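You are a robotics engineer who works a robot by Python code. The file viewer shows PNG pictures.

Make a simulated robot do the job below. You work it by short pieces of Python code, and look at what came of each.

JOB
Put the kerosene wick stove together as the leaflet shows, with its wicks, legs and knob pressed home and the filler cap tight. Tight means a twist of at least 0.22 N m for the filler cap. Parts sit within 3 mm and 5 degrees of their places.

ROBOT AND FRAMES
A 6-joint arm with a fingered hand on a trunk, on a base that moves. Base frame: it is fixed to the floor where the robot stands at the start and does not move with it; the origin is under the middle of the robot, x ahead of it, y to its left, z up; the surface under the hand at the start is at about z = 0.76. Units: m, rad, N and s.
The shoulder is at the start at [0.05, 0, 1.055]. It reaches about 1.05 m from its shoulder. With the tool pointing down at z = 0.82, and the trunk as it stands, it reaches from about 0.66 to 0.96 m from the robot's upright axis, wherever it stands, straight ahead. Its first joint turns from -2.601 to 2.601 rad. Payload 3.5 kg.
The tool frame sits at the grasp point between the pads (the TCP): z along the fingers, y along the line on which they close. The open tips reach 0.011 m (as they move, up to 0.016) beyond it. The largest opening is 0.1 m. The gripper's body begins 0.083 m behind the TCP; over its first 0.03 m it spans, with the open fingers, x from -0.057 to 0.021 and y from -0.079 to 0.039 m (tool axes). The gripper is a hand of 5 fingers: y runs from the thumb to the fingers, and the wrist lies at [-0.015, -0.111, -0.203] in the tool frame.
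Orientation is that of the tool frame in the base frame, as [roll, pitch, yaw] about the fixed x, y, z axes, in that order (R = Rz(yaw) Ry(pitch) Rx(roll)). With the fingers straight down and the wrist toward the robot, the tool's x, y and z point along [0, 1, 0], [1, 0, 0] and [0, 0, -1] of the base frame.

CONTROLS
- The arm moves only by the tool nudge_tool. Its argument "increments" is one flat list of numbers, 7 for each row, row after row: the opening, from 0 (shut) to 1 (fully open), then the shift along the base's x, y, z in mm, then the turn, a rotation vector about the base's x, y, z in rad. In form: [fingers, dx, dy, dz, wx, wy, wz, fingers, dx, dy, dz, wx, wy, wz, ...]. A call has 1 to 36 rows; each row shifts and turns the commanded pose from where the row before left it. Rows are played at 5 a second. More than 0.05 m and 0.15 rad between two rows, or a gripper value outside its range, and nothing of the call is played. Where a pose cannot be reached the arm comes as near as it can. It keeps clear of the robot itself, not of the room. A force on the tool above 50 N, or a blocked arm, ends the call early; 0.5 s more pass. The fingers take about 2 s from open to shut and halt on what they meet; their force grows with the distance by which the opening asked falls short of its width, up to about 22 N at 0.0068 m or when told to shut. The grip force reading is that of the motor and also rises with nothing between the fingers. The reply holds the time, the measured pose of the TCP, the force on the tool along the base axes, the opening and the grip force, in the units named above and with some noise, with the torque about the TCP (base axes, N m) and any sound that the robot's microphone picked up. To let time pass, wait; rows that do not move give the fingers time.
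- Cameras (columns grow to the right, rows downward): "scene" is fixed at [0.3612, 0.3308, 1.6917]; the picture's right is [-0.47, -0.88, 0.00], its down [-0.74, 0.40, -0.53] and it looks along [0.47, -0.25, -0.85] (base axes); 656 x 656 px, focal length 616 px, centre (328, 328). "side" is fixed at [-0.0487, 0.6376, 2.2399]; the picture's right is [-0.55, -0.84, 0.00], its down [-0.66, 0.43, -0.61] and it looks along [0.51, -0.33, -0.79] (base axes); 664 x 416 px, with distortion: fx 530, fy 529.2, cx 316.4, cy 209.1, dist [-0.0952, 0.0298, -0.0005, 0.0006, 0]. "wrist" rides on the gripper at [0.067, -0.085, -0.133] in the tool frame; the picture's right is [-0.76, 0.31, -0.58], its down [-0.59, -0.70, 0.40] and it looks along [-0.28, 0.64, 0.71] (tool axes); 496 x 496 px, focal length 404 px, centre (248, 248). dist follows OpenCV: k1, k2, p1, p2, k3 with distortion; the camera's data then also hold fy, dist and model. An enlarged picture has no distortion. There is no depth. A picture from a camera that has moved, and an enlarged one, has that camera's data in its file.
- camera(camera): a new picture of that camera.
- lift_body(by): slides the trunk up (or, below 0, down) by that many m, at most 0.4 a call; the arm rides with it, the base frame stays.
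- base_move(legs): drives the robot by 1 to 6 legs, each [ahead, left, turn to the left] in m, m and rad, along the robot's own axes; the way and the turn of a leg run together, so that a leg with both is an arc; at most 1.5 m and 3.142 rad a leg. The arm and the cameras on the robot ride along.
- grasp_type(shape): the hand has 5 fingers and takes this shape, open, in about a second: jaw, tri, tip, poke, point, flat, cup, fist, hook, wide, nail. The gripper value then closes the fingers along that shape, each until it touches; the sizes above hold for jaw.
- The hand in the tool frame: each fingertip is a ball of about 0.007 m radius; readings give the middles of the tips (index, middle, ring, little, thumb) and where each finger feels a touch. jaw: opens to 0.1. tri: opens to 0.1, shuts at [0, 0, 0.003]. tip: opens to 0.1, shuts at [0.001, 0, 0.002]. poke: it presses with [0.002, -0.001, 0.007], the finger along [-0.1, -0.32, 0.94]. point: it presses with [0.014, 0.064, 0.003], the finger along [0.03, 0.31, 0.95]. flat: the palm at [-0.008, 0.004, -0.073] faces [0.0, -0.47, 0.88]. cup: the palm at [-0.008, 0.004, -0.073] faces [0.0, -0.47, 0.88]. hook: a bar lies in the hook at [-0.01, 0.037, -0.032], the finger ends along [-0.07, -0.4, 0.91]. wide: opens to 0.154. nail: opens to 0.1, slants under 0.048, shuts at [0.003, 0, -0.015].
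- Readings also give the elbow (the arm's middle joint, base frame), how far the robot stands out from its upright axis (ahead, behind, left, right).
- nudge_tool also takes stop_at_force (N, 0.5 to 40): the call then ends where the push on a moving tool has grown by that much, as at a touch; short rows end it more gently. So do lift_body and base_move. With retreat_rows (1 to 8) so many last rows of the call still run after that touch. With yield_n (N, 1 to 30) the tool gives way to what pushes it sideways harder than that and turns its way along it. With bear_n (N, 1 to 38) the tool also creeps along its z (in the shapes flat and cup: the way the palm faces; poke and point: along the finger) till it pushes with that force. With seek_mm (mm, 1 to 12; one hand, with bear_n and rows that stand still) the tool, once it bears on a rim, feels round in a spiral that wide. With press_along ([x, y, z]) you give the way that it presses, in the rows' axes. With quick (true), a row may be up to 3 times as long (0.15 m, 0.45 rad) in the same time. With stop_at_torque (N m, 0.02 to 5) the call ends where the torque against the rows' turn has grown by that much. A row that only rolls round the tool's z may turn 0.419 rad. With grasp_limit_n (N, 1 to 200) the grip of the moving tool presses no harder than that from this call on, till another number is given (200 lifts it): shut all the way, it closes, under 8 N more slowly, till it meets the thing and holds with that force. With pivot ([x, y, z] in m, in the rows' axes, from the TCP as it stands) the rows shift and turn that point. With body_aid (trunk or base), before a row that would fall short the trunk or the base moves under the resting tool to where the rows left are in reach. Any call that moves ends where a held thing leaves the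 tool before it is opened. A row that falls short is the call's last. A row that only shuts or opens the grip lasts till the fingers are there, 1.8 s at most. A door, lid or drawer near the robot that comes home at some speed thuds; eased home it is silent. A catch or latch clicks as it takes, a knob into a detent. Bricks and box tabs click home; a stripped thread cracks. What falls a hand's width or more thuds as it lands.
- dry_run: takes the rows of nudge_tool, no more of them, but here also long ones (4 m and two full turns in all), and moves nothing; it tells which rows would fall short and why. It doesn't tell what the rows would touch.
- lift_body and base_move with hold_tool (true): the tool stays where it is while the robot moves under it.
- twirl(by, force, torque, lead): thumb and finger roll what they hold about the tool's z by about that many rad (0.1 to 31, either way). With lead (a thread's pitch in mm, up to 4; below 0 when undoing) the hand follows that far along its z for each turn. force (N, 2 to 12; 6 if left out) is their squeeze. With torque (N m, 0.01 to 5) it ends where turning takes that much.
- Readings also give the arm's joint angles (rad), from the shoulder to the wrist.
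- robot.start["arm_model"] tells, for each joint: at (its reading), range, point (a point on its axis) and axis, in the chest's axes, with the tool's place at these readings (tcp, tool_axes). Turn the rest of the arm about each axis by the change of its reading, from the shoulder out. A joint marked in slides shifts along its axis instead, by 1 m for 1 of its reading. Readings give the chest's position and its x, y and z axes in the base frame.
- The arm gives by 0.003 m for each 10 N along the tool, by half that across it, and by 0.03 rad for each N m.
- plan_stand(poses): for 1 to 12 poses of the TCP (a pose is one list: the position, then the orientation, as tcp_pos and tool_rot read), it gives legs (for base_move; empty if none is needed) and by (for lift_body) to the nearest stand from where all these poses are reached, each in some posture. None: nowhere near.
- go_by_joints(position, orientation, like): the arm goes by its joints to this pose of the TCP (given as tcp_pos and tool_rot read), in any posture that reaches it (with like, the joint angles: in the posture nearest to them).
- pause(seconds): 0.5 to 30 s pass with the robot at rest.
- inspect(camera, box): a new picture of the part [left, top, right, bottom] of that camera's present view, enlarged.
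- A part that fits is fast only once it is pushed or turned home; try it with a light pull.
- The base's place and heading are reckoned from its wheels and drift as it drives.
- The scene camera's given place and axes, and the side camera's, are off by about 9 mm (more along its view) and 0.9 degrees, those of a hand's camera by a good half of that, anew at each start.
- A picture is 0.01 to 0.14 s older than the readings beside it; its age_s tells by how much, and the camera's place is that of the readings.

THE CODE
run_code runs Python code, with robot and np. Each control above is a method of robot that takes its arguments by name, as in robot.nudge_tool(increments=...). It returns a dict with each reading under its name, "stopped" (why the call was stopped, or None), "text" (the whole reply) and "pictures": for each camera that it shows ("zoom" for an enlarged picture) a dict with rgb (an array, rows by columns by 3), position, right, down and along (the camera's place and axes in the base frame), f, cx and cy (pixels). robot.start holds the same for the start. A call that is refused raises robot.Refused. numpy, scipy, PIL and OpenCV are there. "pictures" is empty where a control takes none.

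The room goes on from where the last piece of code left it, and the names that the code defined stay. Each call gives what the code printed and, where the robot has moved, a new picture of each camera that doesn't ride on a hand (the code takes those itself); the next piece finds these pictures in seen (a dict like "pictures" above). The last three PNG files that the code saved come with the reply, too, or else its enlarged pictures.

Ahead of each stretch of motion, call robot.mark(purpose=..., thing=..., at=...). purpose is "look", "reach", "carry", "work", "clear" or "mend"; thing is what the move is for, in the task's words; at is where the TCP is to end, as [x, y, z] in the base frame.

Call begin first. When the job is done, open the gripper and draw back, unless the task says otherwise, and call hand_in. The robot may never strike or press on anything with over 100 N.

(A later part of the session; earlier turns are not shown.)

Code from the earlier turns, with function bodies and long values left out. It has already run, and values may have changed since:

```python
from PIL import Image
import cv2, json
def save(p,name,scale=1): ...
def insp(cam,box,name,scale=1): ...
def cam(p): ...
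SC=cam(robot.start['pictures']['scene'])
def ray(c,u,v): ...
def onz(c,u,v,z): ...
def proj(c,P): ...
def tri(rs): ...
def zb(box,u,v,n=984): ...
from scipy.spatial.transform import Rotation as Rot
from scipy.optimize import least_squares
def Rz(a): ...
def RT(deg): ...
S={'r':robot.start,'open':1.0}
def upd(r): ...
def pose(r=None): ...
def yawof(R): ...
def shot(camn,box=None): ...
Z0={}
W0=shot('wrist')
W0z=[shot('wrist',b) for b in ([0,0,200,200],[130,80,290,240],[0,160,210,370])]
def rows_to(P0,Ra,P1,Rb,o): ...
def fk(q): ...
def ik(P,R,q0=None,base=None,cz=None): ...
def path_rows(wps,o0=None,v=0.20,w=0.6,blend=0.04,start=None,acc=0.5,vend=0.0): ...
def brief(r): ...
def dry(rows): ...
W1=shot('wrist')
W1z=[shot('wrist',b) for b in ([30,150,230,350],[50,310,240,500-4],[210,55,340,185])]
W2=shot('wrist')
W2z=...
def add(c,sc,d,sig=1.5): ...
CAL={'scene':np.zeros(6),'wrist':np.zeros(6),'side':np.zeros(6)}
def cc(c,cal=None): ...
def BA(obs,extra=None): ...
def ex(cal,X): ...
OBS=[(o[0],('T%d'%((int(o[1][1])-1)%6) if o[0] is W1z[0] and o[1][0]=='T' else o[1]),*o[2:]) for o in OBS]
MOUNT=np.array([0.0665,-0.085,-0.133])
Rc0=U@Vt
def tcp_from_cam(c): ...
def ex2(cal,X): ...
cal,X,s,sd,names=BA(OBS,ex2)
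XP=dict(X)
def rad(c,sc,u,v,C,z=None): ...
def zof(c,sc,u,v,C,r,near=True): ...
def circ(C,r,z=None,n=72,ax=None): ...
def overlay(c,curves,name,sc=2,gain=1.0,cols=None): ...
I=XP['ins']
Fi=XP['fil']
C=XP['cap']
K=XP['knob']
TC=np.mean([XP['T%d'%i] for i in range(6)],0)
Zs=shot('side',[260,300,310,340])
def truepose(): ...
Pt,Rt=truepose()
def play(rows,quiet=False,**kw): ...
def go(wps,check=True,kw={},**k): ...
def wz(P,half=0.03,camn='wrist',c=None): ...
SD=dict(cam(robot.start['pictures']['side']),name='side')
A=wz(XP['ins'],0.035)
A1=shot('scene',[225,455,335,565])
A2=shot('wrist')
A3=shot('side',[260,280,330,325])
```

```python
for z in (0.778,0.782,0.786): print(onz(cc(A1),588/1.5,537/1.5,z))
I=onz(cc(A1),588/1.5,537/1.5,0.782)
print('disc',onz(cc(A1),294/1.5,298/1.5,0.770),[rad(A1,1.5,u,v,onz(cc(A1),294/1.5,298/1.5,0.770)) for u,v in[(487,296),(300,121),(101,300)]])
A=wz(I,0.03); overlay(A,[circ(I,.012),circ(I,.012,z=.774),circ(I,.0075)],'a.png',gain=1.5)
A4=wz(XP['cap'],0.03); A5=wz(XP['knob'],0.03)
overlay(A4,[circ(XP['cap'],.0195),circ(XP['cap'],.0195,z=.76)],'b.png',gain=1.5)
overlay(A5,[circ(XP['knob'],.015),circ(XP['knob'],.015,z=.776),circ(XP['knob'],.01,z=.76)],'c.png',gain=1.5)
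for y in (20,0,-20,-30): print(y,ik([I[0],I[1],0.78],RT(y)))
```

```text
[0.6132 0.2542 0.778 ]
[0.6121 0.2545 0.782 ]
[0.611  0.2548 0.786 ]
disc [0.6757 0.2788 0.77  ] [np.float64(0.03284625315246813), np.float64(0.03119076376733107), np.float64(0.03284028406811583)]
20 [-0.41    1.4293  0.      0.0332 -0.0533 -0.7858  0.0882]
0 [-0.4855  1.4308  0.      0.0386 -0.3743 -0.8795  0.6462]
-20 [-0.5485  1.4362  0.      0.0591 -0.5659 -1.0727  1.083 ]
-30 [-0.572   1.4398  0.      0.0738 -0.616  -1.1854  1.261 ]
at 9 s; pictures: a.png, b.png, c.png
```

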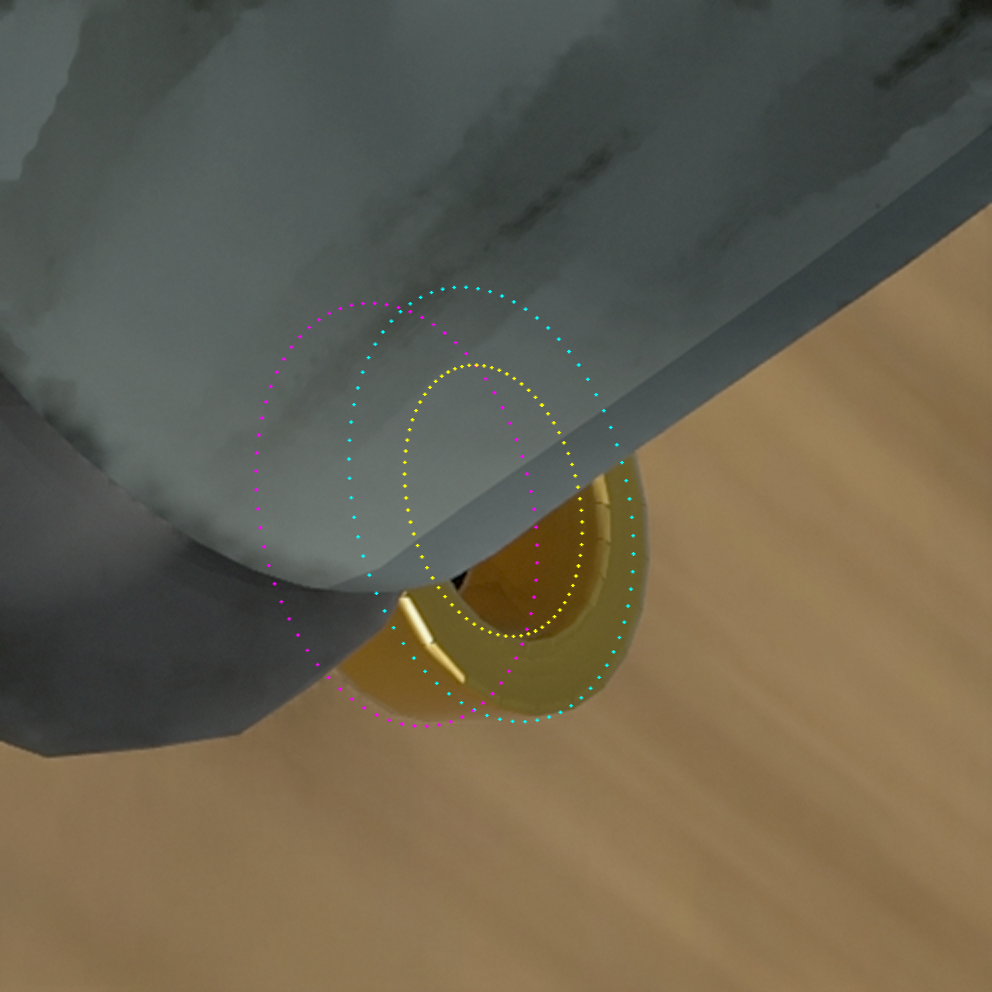

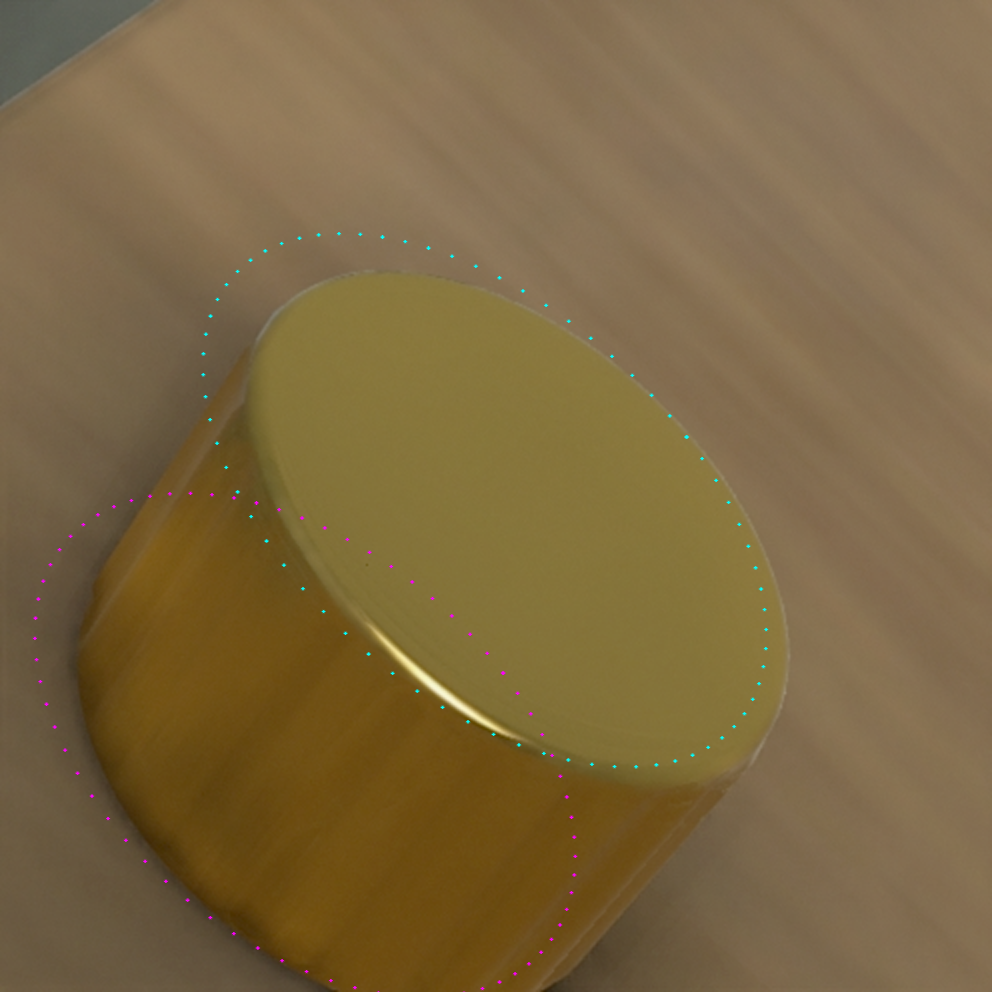

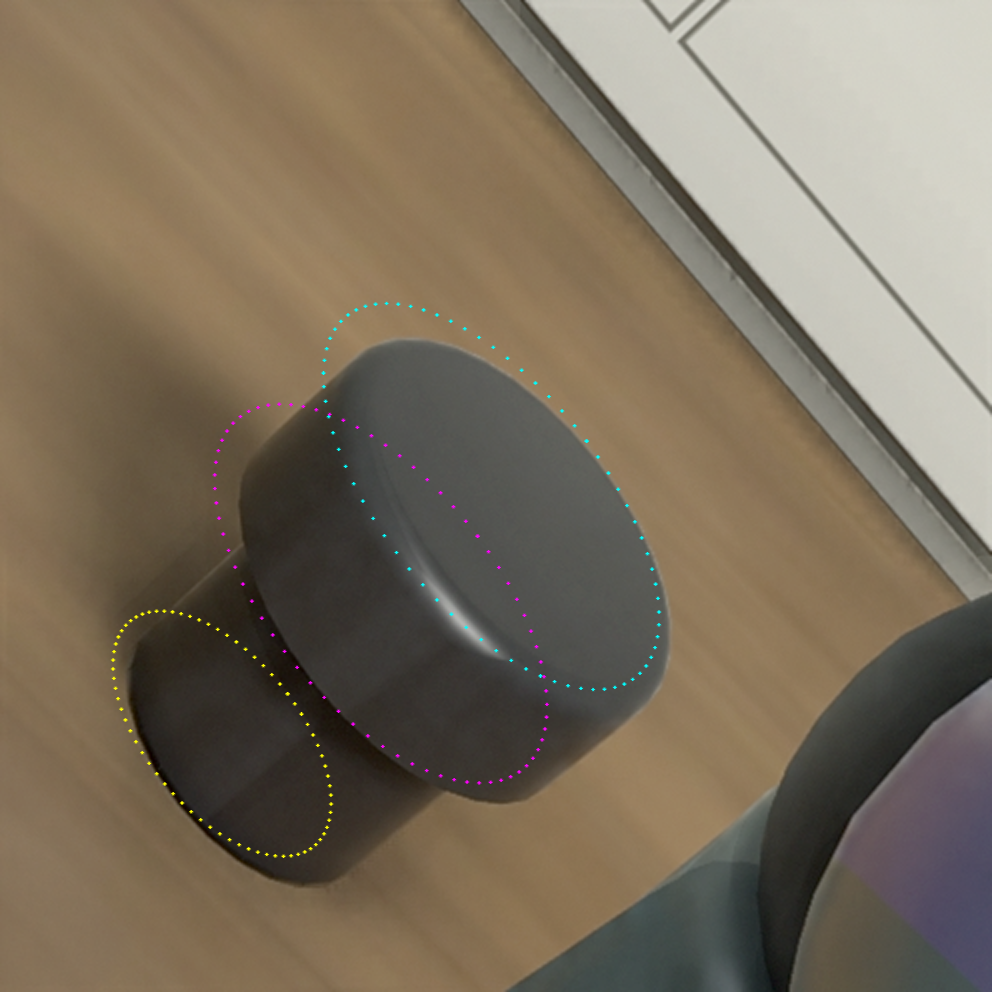

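```python
for c in (W2,W2z[0],W2z[4],S['w'],A2,A4,A5): 
    P,R=tcp_from_cam(c); print(P,np.degrees(Rot.from_matrix(R@RT(20).T).as_rotvec()),c['age_s'])
q=np.array(S['r']['joint angles']);P,R=fk(q);Ch=np.array(S['r']['chest axes']).T
print(Ch@P+S['r']['chest position'],np.degrees(Rot.from_matrix(Ch@R@RT(20).T).as_rotvec()))
P,R=pose();print(P,np.degrees(Rot.from_matrix(R@RT(20).T).as_rotvec()))
```

```text
[0.5919 0.3331 0.8729] [-0.2792 -0.2147 -0.2072] 0.107
[0.5919 0.3331 0.8729] [-0.2792 -0.2147 -0.2072] 0.107
[0.5919 0.3331 0.8729] [-0.2792 -0.2147 -0.2072] 0.107
[0.5874 0.3351 0.8035] [0.393  0.0281 0.2804] 0.098
[0.5874 0.3351 0.8035] [0.393  0.0281 0.2804] 0.098
[0.5874 0.3351 0.8035] [0.393  0.0281 0.2804] 0.098
[0.5874 0.3351 0.8035] [0.393  0.0281 0.2804] 0.098
[0.5862 0.3373 0.805 ] [ 0.5425 -0.0756  0.3391]
[0.5877 0.3378 0.8046] [0.5353 0.0382 0.2937]
at 9 s; pictures: none, as the robot has not moved
```

```python
box=[150,60,250,160]
ref=shot('wrist',box)
def shift(a,b):
    g=lambda c: cv2.cvtColor(c['rgb'],cv2.COLOR_RGB2GRAY).astype(np.float32)
    w=cv2.createHanningWindow(g(a).shape[::-1],cv2.CV_32F)
    return cv2.phaseCorrelate(g(a),g(b),w)[0]
for i in range(3):
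    r=upd(robot.pause(seconds=0.5)); P,R=pose(r); c=shot('wrist',box); Pc,Rc=tcp_from_cam(c)
    print(P,np.degrees(Rot.from_matrix(R@RT(20).T).as_rotvec()).round(2),'|',Pc,np.degrees(Rot.from_matrix(Rc@RT(20).T).as_rotvec()).round(2),np.round(shift(ref,c),1),r['joint angles'],r['chest position'],r['fingertips'][0],r['ft_force'])
```

```text
[0.5877 0.3379 0.8047] [0.54 0.04 0.29] | [0.5874 0.3351 0.8035] [0.4  0.02 0.28] [-4.1 -0.5] [-0.571, 1.48, 0.0, 0.042, -0.164, -0.846, 0.288] [0.0003, 0.0017, 1.0546] [0.0089, 0.029, 0.0043] [-0.7, 0.6, 0.0]
[0.5877 0.3379 0.8047] [0.54 0.04 0.29] | [0.5874 0.3351 0.8035] [0.4  0.02 0.28] [-4.  -0.7] [-0.571, 1.48, 0.0, 0.042, -0.164, -0.846, 0.288] [0.0003, 0.0017, 1.0546] [0.0089, 0.029, 0.0043] [-0.1, 0.0, -0.4]
[0.5877 0.3379 0.8047] [0.54 0.04 0.29] | [0.5874 0.3351 0.8035] [0.4  0.02 0.28] [-4.  -0.6] [-0.571, 1.48, 0.0, 0.042, -0.164, -0.846, 0.288] [0.0003, 0.0017, 1.0546] [0.0089, 0.029, 0.0043] [-0.5, -0.3, 0.1]
at 10 s; pictures: scene, side, 086_zoom.png, 088_zoom.png, 090_zoom.png
```

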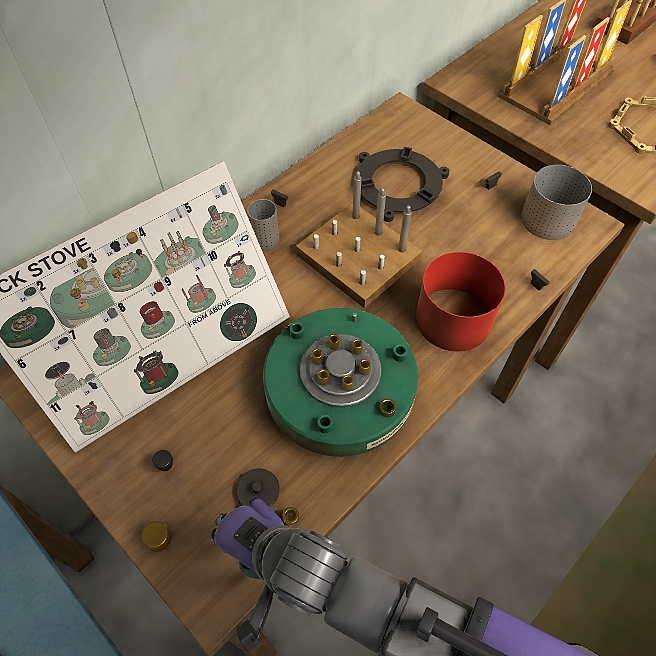

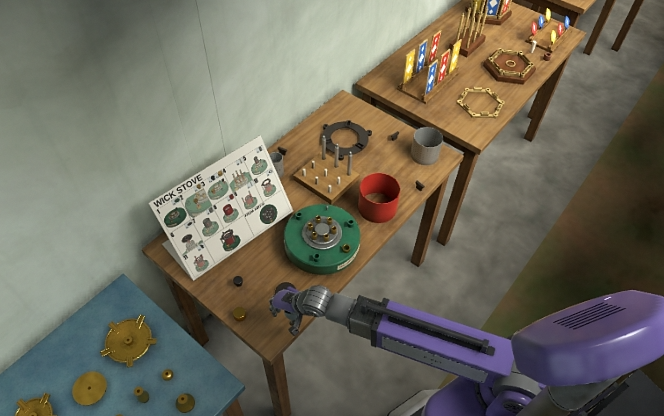

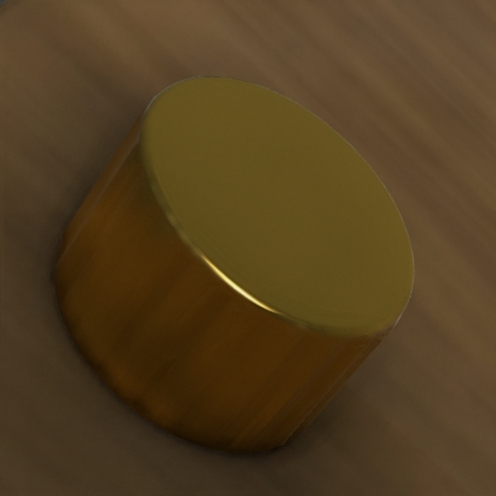

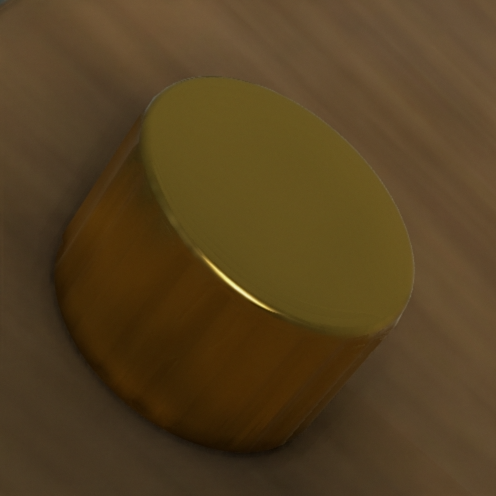

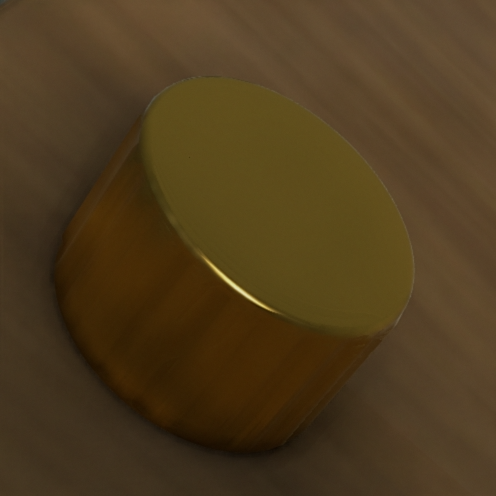

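```python
A4=wz(XP['cap'],0.03); A5=wz(XP['knob'],0.03); A=wz(I,0.03)
def tag(cs,P,rot):
    for c in cs: c['tcp']=(np.array(P,float),Rot.from_euler('xyz',rot).as_matrix() if len(np.shape(rot))==1 else rot)
tag([W0]+W0z,[0.7005,-0.2486,1.0766],[-3.141,0.0,1.571])
tag([W1]+W1z,[0.683,0.0496,0.9928],[-3.139,0.0,1.571])
tag([W2]+W2z,[0.5922,0.3325,0.873],Rot.from_rotvec(np.radians([-0.22,-0.24,0])).as_matrix()@RT(19.8))
tag([A4,A5,A],*pose())
HYP={'h':1}
def cc(c,cal=None):
    x=(cal or CAL)[c['name']]
    if c['name']=='wrist' and HYP['h']==1 and 'tcp' in c:
        P,R=c['tcp']; Rc=R@Rc0; pos=P+R@MOUNT
    else:
        Rc=np.c_[c['right'],c['down'],c['along']]
        U,_,Vt=np.linalg.svd(Rc);Rc=U@Vt; pos=c['position']
    Rn=Rc@Rot.from_rotvec(x[3:]).as_matrix()
    d=dict(c);d['position']=pos+Rc@x[:3];d['right'],d['down'],d['along']=Rn.T
    return d
save(A4,'a.png',2);save(A5,'b.png',2)
OB2=OBS+[(A4,'cap',512/2,525/2,3),(A5,'knob',505/2,523/2,4),(A,'ins2',505/2,503/2,4),(A1,'ins2',588/1.5,537/1.5,1.5)]
tipsW2=np.array([[0.0082, 0.0304, 0.0043], [-0.0085, 0.0302, 0.004], [-0.0002, -0.0306, 0.0036]])
for h in (1,2):
    HYP['h']=h
    P2,R2=W2['tcp'] if h==1 else tcp_from_cam(W2)
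    FT=[(W2z[3],P2+R2@tipsW2[0],291/2,311/2),(W2z[3],P2+R2@tipsW2[1],625/2,561/2),(W2z[4],P2+R2@tipsW2[2],468/2,472/2)]
    cal,X,s,sd,names=BA(OB2,ex2)
    print(h,cal,np.sum(s.fun**2)); print({k:X[k] for k in('cap','knob','ins','ins2','fil','T0','w00')})
    print([(o[1],np.round(s.fun[2*i:2*i+2],1).tolist()) for i,o in enumerate(OB2) if np.abs(s.fun[2*i:2*i+2]).max()>1.0])
```

```text
1 {'scene': array([0.0031, 0.0063, 0.0004, 0.0119, 0.002 , 0.0118]), 'wrist': array([ 0.0039,  0.0039,  0.0019,  0.0038, -0.0004,  0.0018])} 33.864185759925874
{'cap': array([0.6804, 0.4396, 0.7882]), 'knob': array([0.7808, 0.3897, 0.7902]), 'ins': array([0.5832, 0.3379, 0.7924]), 'ins2': array([0.6116, 0.2565, 0.7838]), 'fil': array([0.6728, 0.0552, 0.8319]), 'T0': array([0.8055, 0.0754, 0.8589]), 'w00': array([ 0.9231, -0.0503,  0.8195])}
[('sA', [1.1, 0.4]), ('cap', [-1.7, -1.6]), ('ins2', [-0.2, 2.0]), ('ins2', [-1.5, -0.6])]
2 {'scene': array([ 0.0013, -0.0017,  0.0028,  0.0049,  0.007 ,  0.0153]), 'wrist': array([ 0.0035,  0.0027,  0.0038, -0.0057,  0.0021,  0.0007])} 20.20559618886714
{'cap': array([0.6847, 0.4377, 0.7819]), 'knob': array([0.7846, 0.3866, 0.785 ]), 'ins': array([0.5882, 0.336 , 0.7801]), 'ins2': array([0.6126, 0.2535, 0.7821]), 'fil': array([0.6745, 0.0514, 0.828 ]), 'T0': array([0.8057, 0.0719, 0.8582]), 'w00': array([ 0.9227, -0.0547,  0.8166])}
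[('w20', [-0.4, 1.2]), ('cap', [0.9, 1.3]), ('knob', [0.6, 1.3]), ('knob', [-0.6, -1.1])]
at 10 s; pictures: a.png, b.png
```

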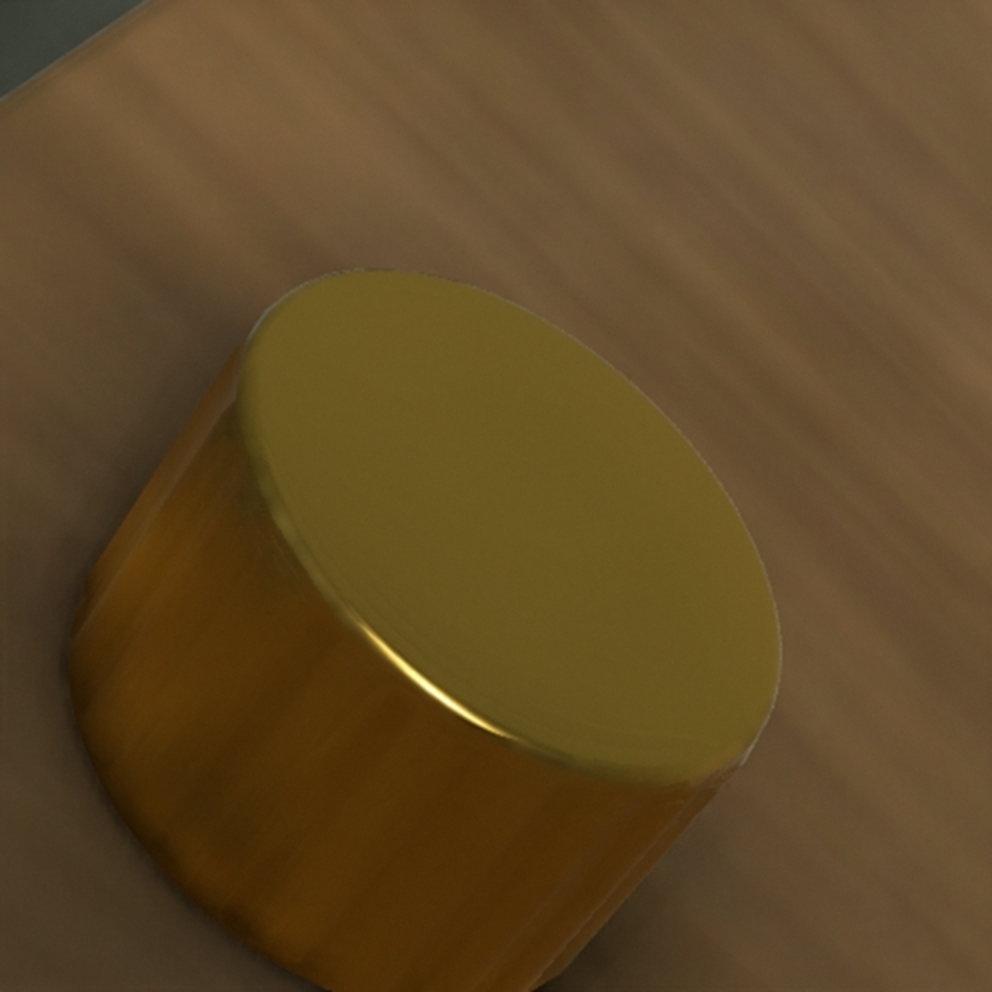

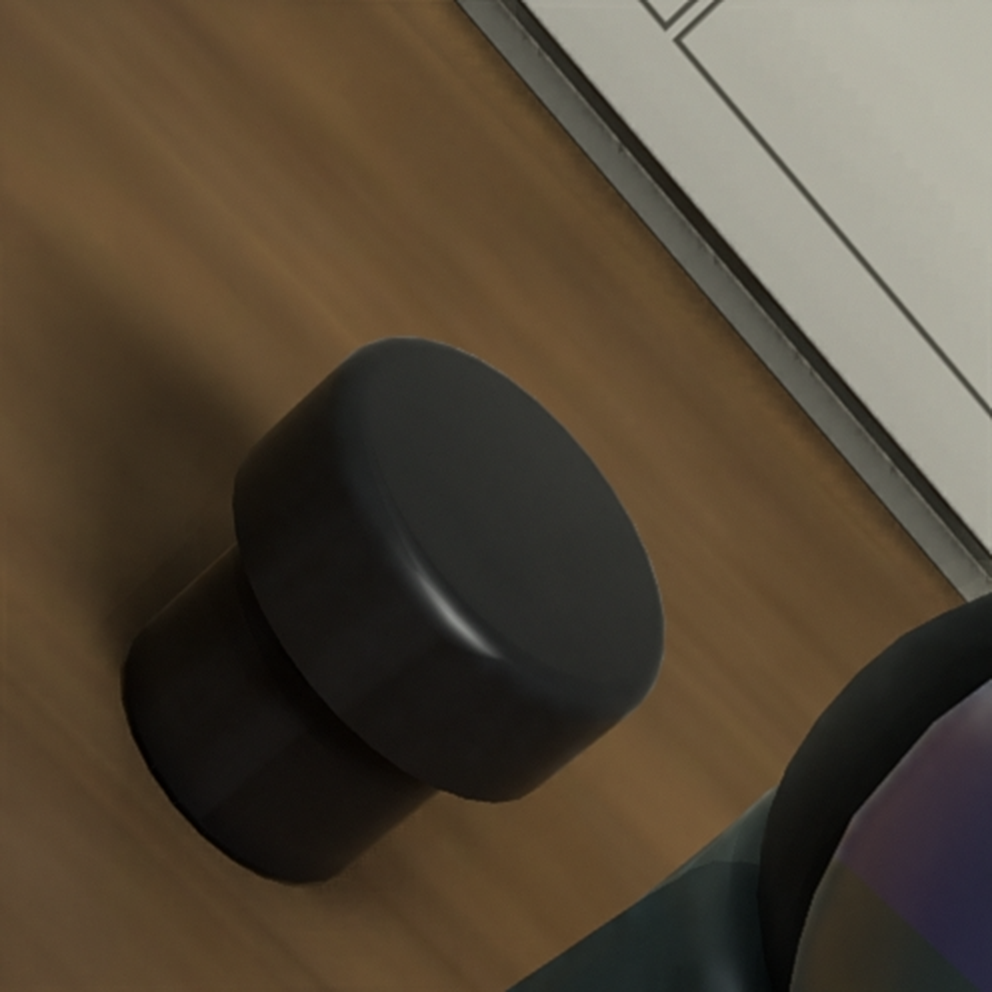

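```python
HYP['h']=2; CAL.update(cal); XP.update(X); OBS=OB2
def go(wps,check=True,kw={},settle=0,**k):
    rows=path_rows(wps,start=S['cmd'],**k)
    rows+=[[rows[-1][0],0,0,0,0,0,0]]*settle
    if check:
        t=dry(rows)
        if not t.startswith('every row'): print('DRY:',t); raise RuntimeError(t)
    return play(rows,**kw)
I=XP['ins2']
robot.mark(purpose='reach',thing='brass filler insert',at=[float(I[0]),float(I[1]),0.783])
r=go([((0.603,0.285,0.815),3,0.40),((I[0],I[1],0.800),-8,0.38)],v=0.12,settle=1)
A=wz(I,0.035); overlay(A,[circ(I,.012),circ(I,.012,z=.774),circ(I,.0075)],'a.png',gain=1.3)
print(r['fingertips'],r['chest position'],r['chest axes'])
```

```text
t 11.9 P [0.6134 0.2543 0.801 ] yaw -7.8 tilt [ 0.45 -0.1 ] F [0.4, -0.1, -0.3] T [0.01, -0.03, 0.03] gap 0.0371 g 0.1 stop None
   | joints allow a turn about the tool's z of: [1.745, -2.967]
   true [0.6137 0.2518 0.8009] err mm [ 1.1 -1.6  0.9] rot [0.44 0.  ] yaw -7.85
[[0.0093, 0.0258, 0.0041], [-0.0095, 0.0264, 0.0032], [-0.0238, -0.0164, -0.041], [-0.0337, -0.0158, -0.0485], [-0.0001, -0.0266, 0.0026]] [0.0004, 0.0016, 1.0546] [[1.0, 0.0, -0.0005], [0.0, 1.0, -0.0012], [0.0005, 0.0012, 1.0]]
at 12 s; pictures: scene, side, a.png
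```

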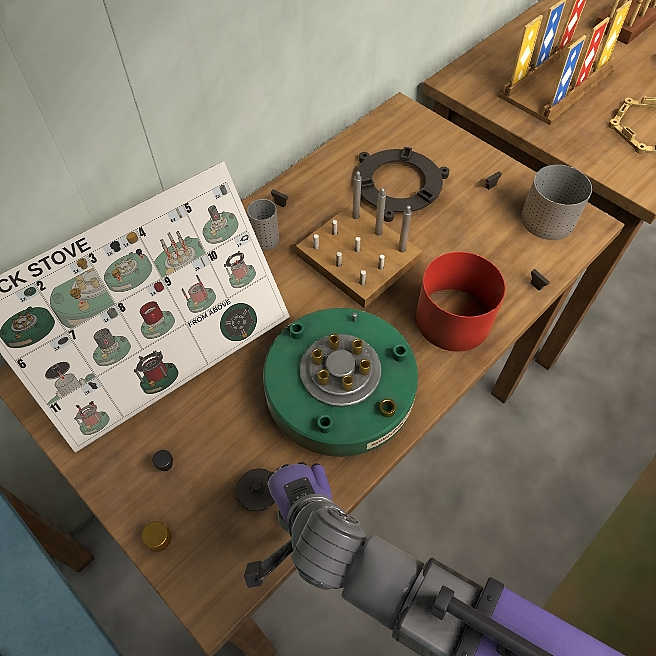

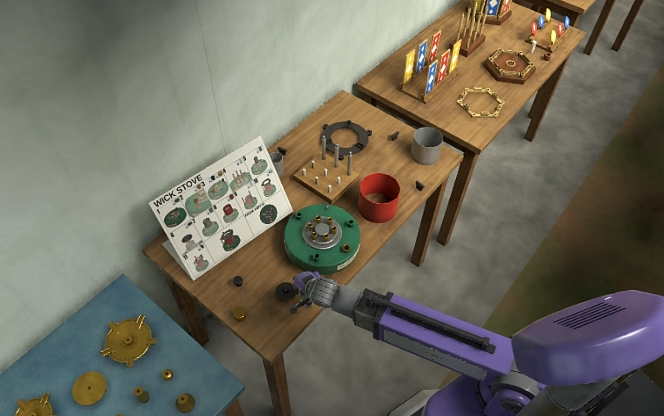

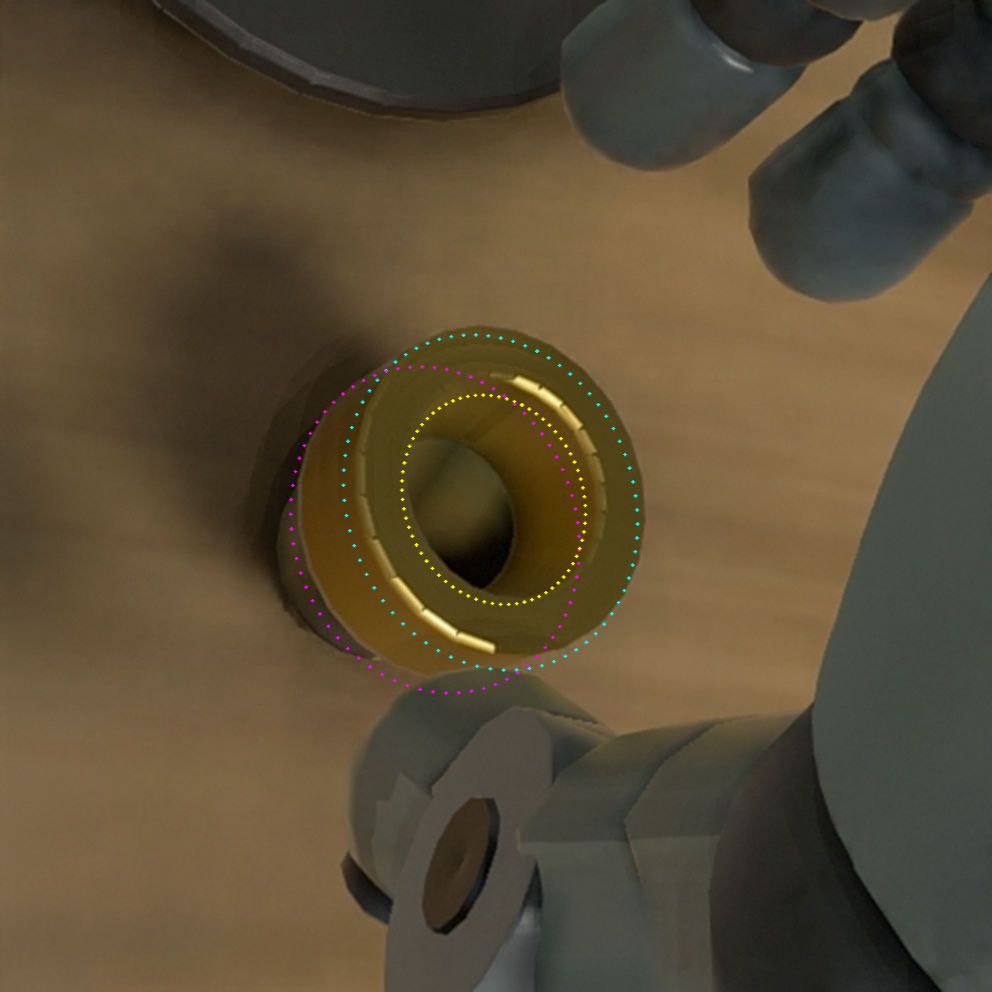

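```python
def off(): return S['cmd'][0]-S['true'][0]
def grip(o=0.0,lim=None,**kw):
    if lim: kw['grasp_limit_n']=lim
    r=play([[o,0,0,0,0,0,0]],**kw); print('   tips',r['fingertips'][0],r['fingertips'][1],r['fingertips'][4]); return r
In=onz(cc(A),501/2,490/2,0.7825); print(In,off())
tg=In+off(); tg[2]=0.7832+off()[2]
r=go([(tg,None,0.38)],v=0.06)
r=grip(0.0,10)
G=wz(In,0.035); overlay(G,[circ(In,.012),circ(In,.0075)],'a.png',gain=1.3)
```

```text
[0.6132 0.2534 0.7825] [-0.0011  0.0016 -0.0009]
t 13.0 P [0.6136 0.2551 0.7811] yaw -7.8 tilt [ 0.34 -0.08] F [-0.1, 0.1, 0.5] T [0.02, 0.0, 0.03] gap 0.0371 g 0.1 stop None
   | joints allow a turn about the tool's z of: [1.92, -2.967]
   true [0.6132 0.2544 0.7832] err mm [ 1.2 -0.7  0.9] rot [0.4  0.05] yaw -7.82
t 14.3 P [0.6136 0.255  0.7814] yaw -7.8 tilt [ 0.34 -0.08] F [-0.3, 0.0, -0.1] T [-0.02, 0.02, 0.01] gap 0.0222 g 4.8 stop None
   | mean force: [0.12, -0.03, 0.16]
   | touch: [-, [-0.0059, 0.009, 0.0039], -, -, [0.0007, -0.0128, 0.0033]]
   | joints allow a turn about the tool's z of: [1.92, -2.967]
   true [0.6133 0.2542 0.7835] err mm [ 1.2 -0.8  1.2] rot [0.41 0.04] yaw -7.81
   tips [0.009, 0.0159, 0.003] [-0.009, 0.0155, 0.0034] [0.0001, -0.0194, 0.0038]
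at 14 s; pictures: scene, side, a.png
```

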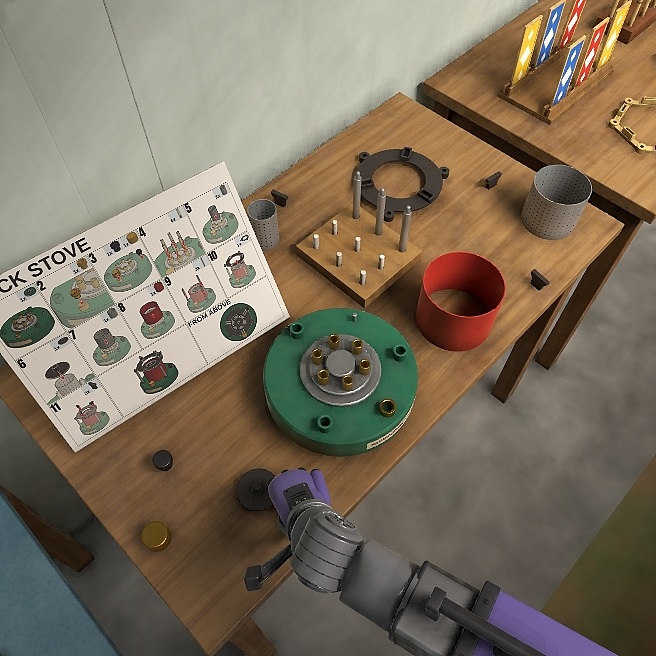

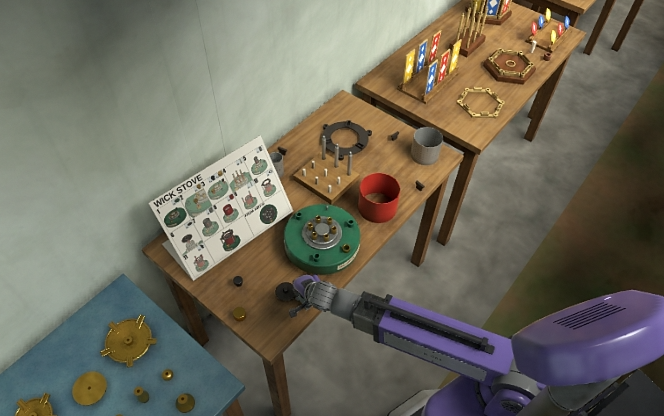

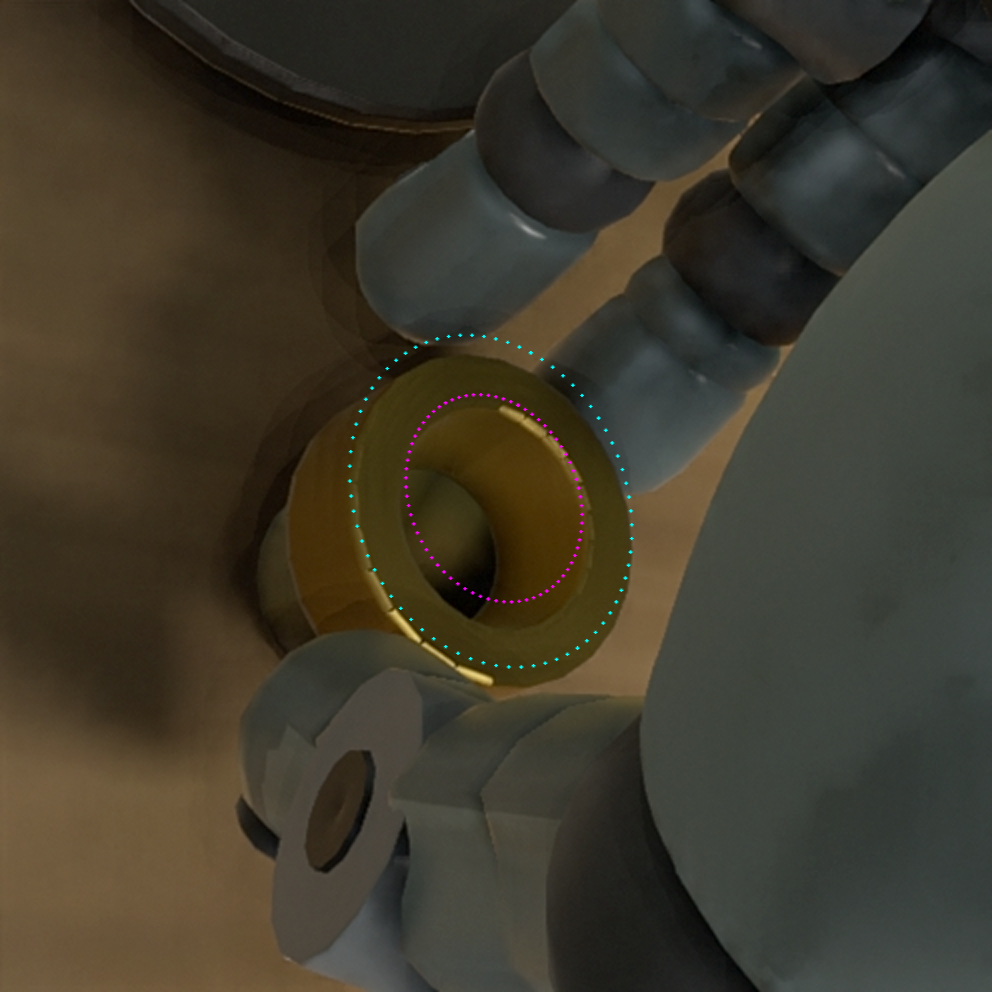

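```python
Fi=XP['fil'].copy(); Fi[2]=0.830
robot.mark(purpose='carry',thing='brass filler insert',at=[float(Fi[0]),float(Fi[1]),0.84])
P0=S['cmd'][0]
r=go([(P0+[0,0,0.075],None,0),((0.665,0.11,0.895),None,0),((Fi[0]+0.001,Fi[1]+0.001,0.885),None,0),((Fi[0]+0.001,Fi[1]+0.001,0.865),None,0)],v=0.16,settle=1)
print(r['fingertips'])
Pt,Rt=S['true']
A=wz(Pt+[0,0,-0.018],0.04); overlay(A,[circ(Fi,.013),circ(Fi,.0087),circ(Pt+Rt@[0,-0.001,0.001],.012),circ(Pt+Rt@[0,-0.001,0.023],.008)],'a.png',gain=1.3)
B1=wz(Fi+[0,0,0.01],0.06,'scene'); overlay(B1,[circ(Fi,.013),circ(Fi,.0087)],'b.png',sc=1.5,gain=1.3)
```

```text
t 17.4 P [0.6764 0.052  0.8649] yaw -7.8 tilt [ 0.34 -0.08] F [0.2, 0.7, -0.3] T [-0.03, 0.04, 0.01] gap 0.0167 g 7.0 stop None
   | touch: [[0.0051, 0.0092, 0.0031], [-0.0064, 0.0098, 0.0036], -, -, [-0.0003, -0.0122, 0.0032]]
   | joints allow a turn about the tool's z of: [1.92, -2.443]
   true [0.6759 0.0521 0.866 ] err mm [ 0.5 -0.3  1. ] rot [0.43 0.05] yaw -7.82
[[0.0081, 0.0132, 0.0046], [-0.009, 0.0155, 0.0034], [-0.0228, -0.0198, -0.0544], [-0.0316, -0.0171, -0.0631], [0.0006, -0.018, 0.0029]]
at 17 s; pictures: scene, side, a.png, b.png
```

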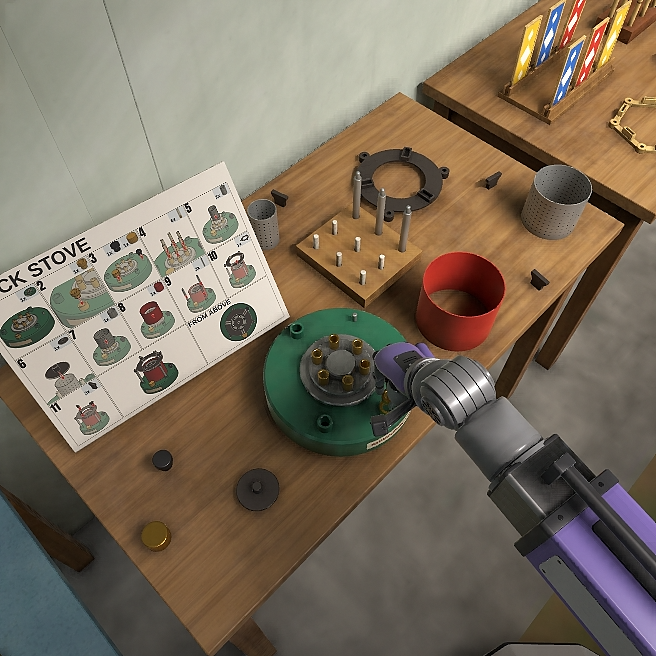

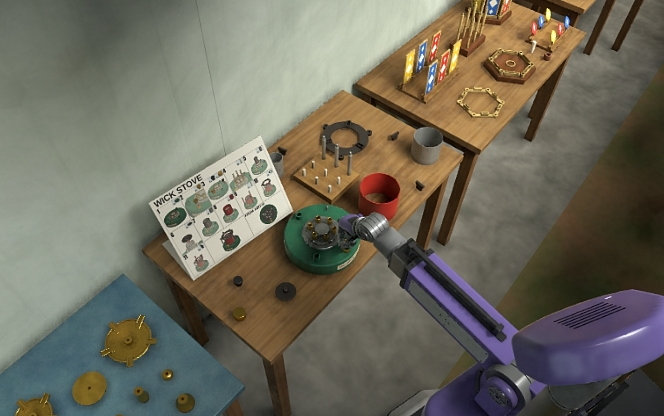

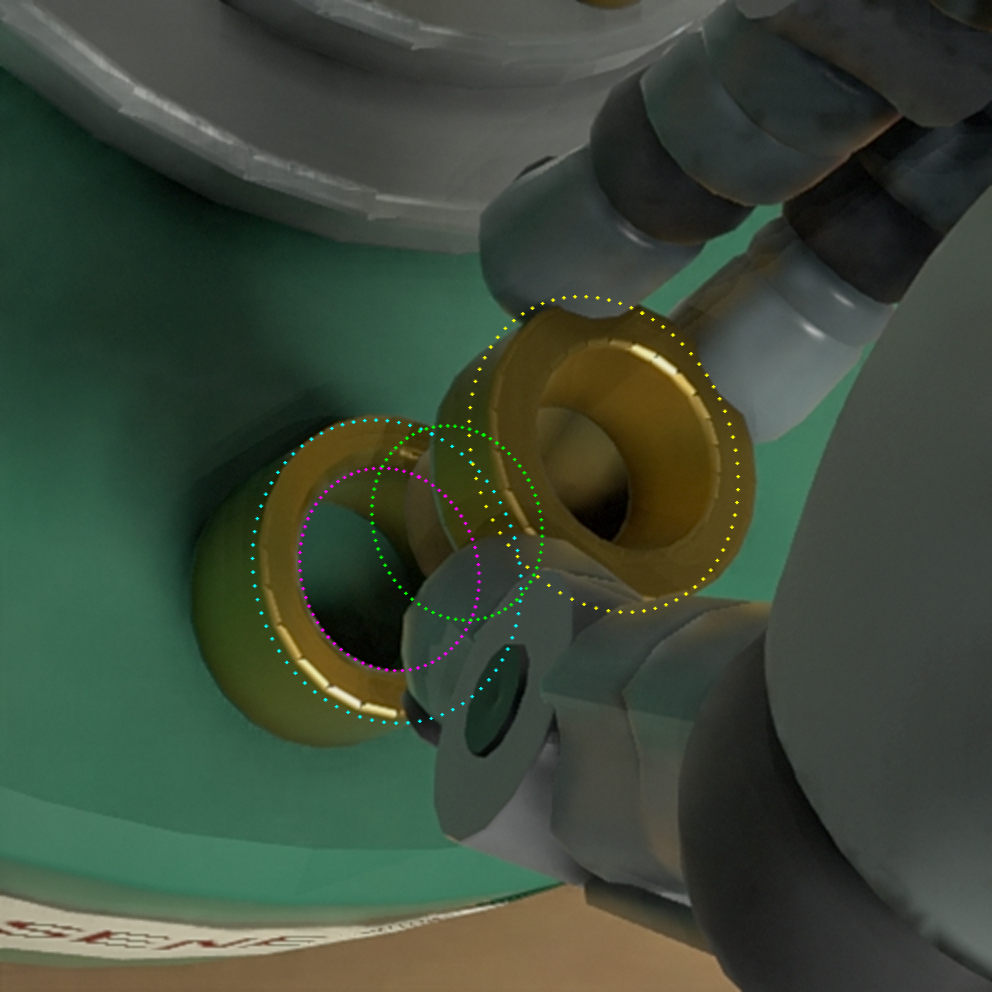

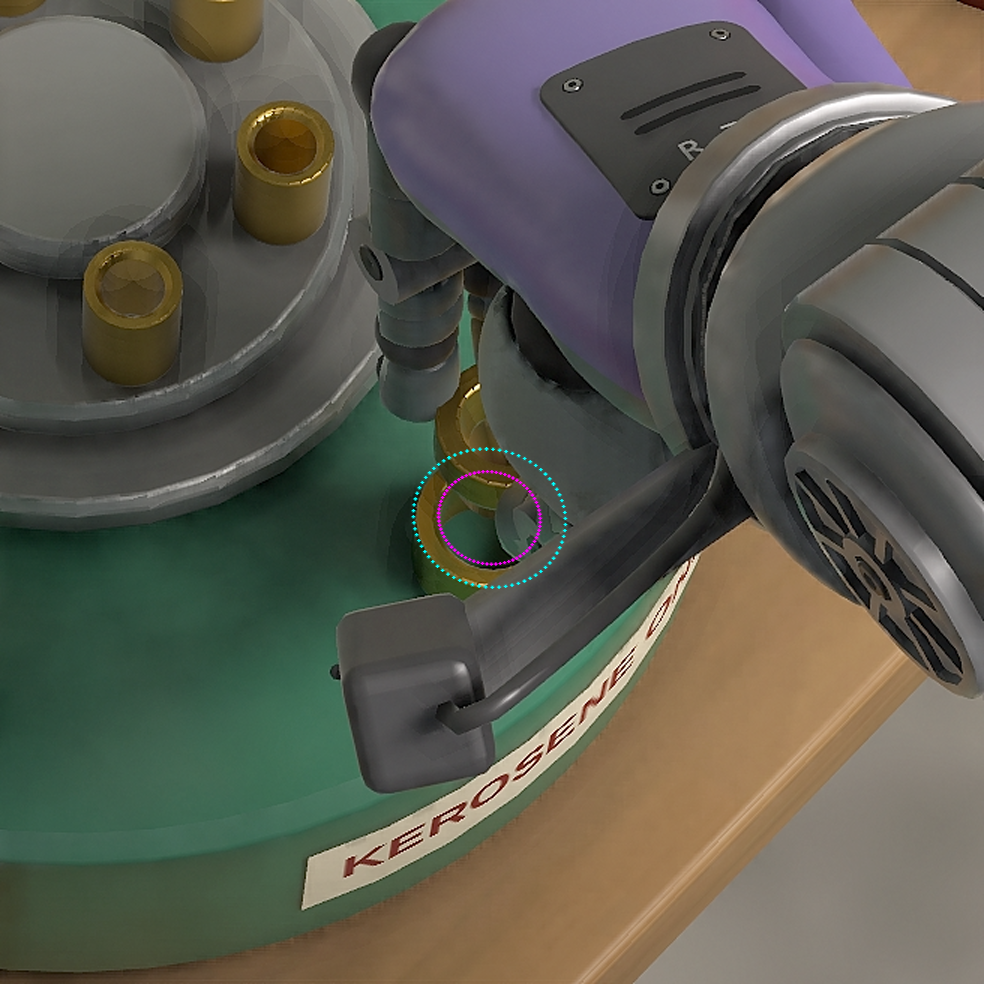

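```python
def fitc(c,sc,pts,z,r=None):
    k=cc(c);Q=np.array([onz(k,u/sc,v/sc,z) for u,v in pts])[:,:2]
    f=lambda x: np.linalg.norm(Q-x[:2],axis=1)-(x[2] if r is None else r)
    x0=np.r_[Q.mean(0),0.01] if r is None else Q.mean(0)
    s=least_squares(f,x0,x_scale=1e-3); return np.r_[s.x[:2],z],(s.x[2] if r is None else r),np.abs(s.fun).max()
Pt,Rt=S['true']
ci,ri,e=fitc(A,2,[(536,425),(548,490),(590,535),(630,549),(690,520),(716,470),(700,400),(660,358),(610,345),(560,375)],Pt[2]-0.001); print(ci,ri,e,Rt.T@(ci-Pt))
co,ro,e=fitc(A,2,[(757,470),(700,588),(650,602),(493,400),(505,490),(520,335)],Pt[2]-0.001); print(co,ro,e,Rt.T@(co-Pt))
cn,rn,e=fitc(A,2,[(258,550),(275,625),(330,695),(390,719),(290,465),(340,421),(385,416)],0.830); print(cn,rn,e)
cn2,rn,e=fitc(A,2,[(299,560),(310,610),(345,655),(390,670),(310,505),(350,468)],0.830); print(cn2,rn,e)
d=(cn+cn2)/2-(ci+co)/2; print(d)
tg=S['cmd'][0]+[d[0],d[1],0]
r=go([((tg[0],tg[1],0.853),None,0)],v=0.05)
r=play([[0,0,0,-3,0,0,0]]*7,stop_at_force=3)
Pt,Rt=S['true']
A=wz(Pt+[0,0,-0.005],0.035); overlay(A,[circ(Fi,.013)],'a.png',gain=1.3)
```

```text
[0.6761 0.0507 0.865 ] 0.007985620989024623 0.0005638097647652123 [-0.0013  0.0003  0.001 ]
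[0.6762 0.0506 0.865 ] 0.011919312701917586 0.00012191334424600797 [-0.0014  0.0005  0.001 ]
[0.6751 0.0508 0.83  ] 0.01313566185079564 0.00021881573445124355
[0.6748 0.0513 0.83  ] 0.00904714031977944 0.0001489579348962905
[-0.0012  0.0004 -0.035 ]
t 18.3 P [0.6739 0.0527 0.8545] yaw -7.8 tilt [ 0.34 -0.08] F [-0.1, 0.2, 1.0] T [0.03, 0.02, -0.06] gap 0.0167 g 6.7 stop None
   | touch: [[0.0057, 0.0091, 0.0029], [-0.0068, 0.0099, 0.0031], -, -, [-0.0005, -0.0118, 0.0034]]
   | joints allow a turn about the tool's z of: [1.92, -2.443]
   true [0.675  0.0526 0.8534] err mm [ 0.7 -0.2  0.4] rot [0.35 0.01] yaw -7.70
t 20.0 P [0.6741 0.0538 0.8439] yaw -7.8 tilt [ 0.34 -0.08] F [0.0, -0.7, 0.5] T [-0.01, -0.02, 0.04] gap 0.0156 g 8.2 stop stopped in row 6: the force on the tool changed by as much as was asked; the commanded pose now lies on the row's line, as far along as the tool got
   | touch: [[0.007, 0.0087, 0.004], [-0.007, 0.0106, 0.0037], -, -, [0.001, -0.0119, 0.0032]]
   | joints allow a turn about the tool's z of: [1.92, -2.443]
   | stopped in row 6: the force on the tool changed by as much as was asked; the commanded pose now lies on the row's line, as far along as the tool got
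   true [0.6736 0.0515 0.8427] err mm [0. 0. 0.] rot [0.45 0.02] yaw -7.71
at 20 s; pictures: scene, side, a.png
```

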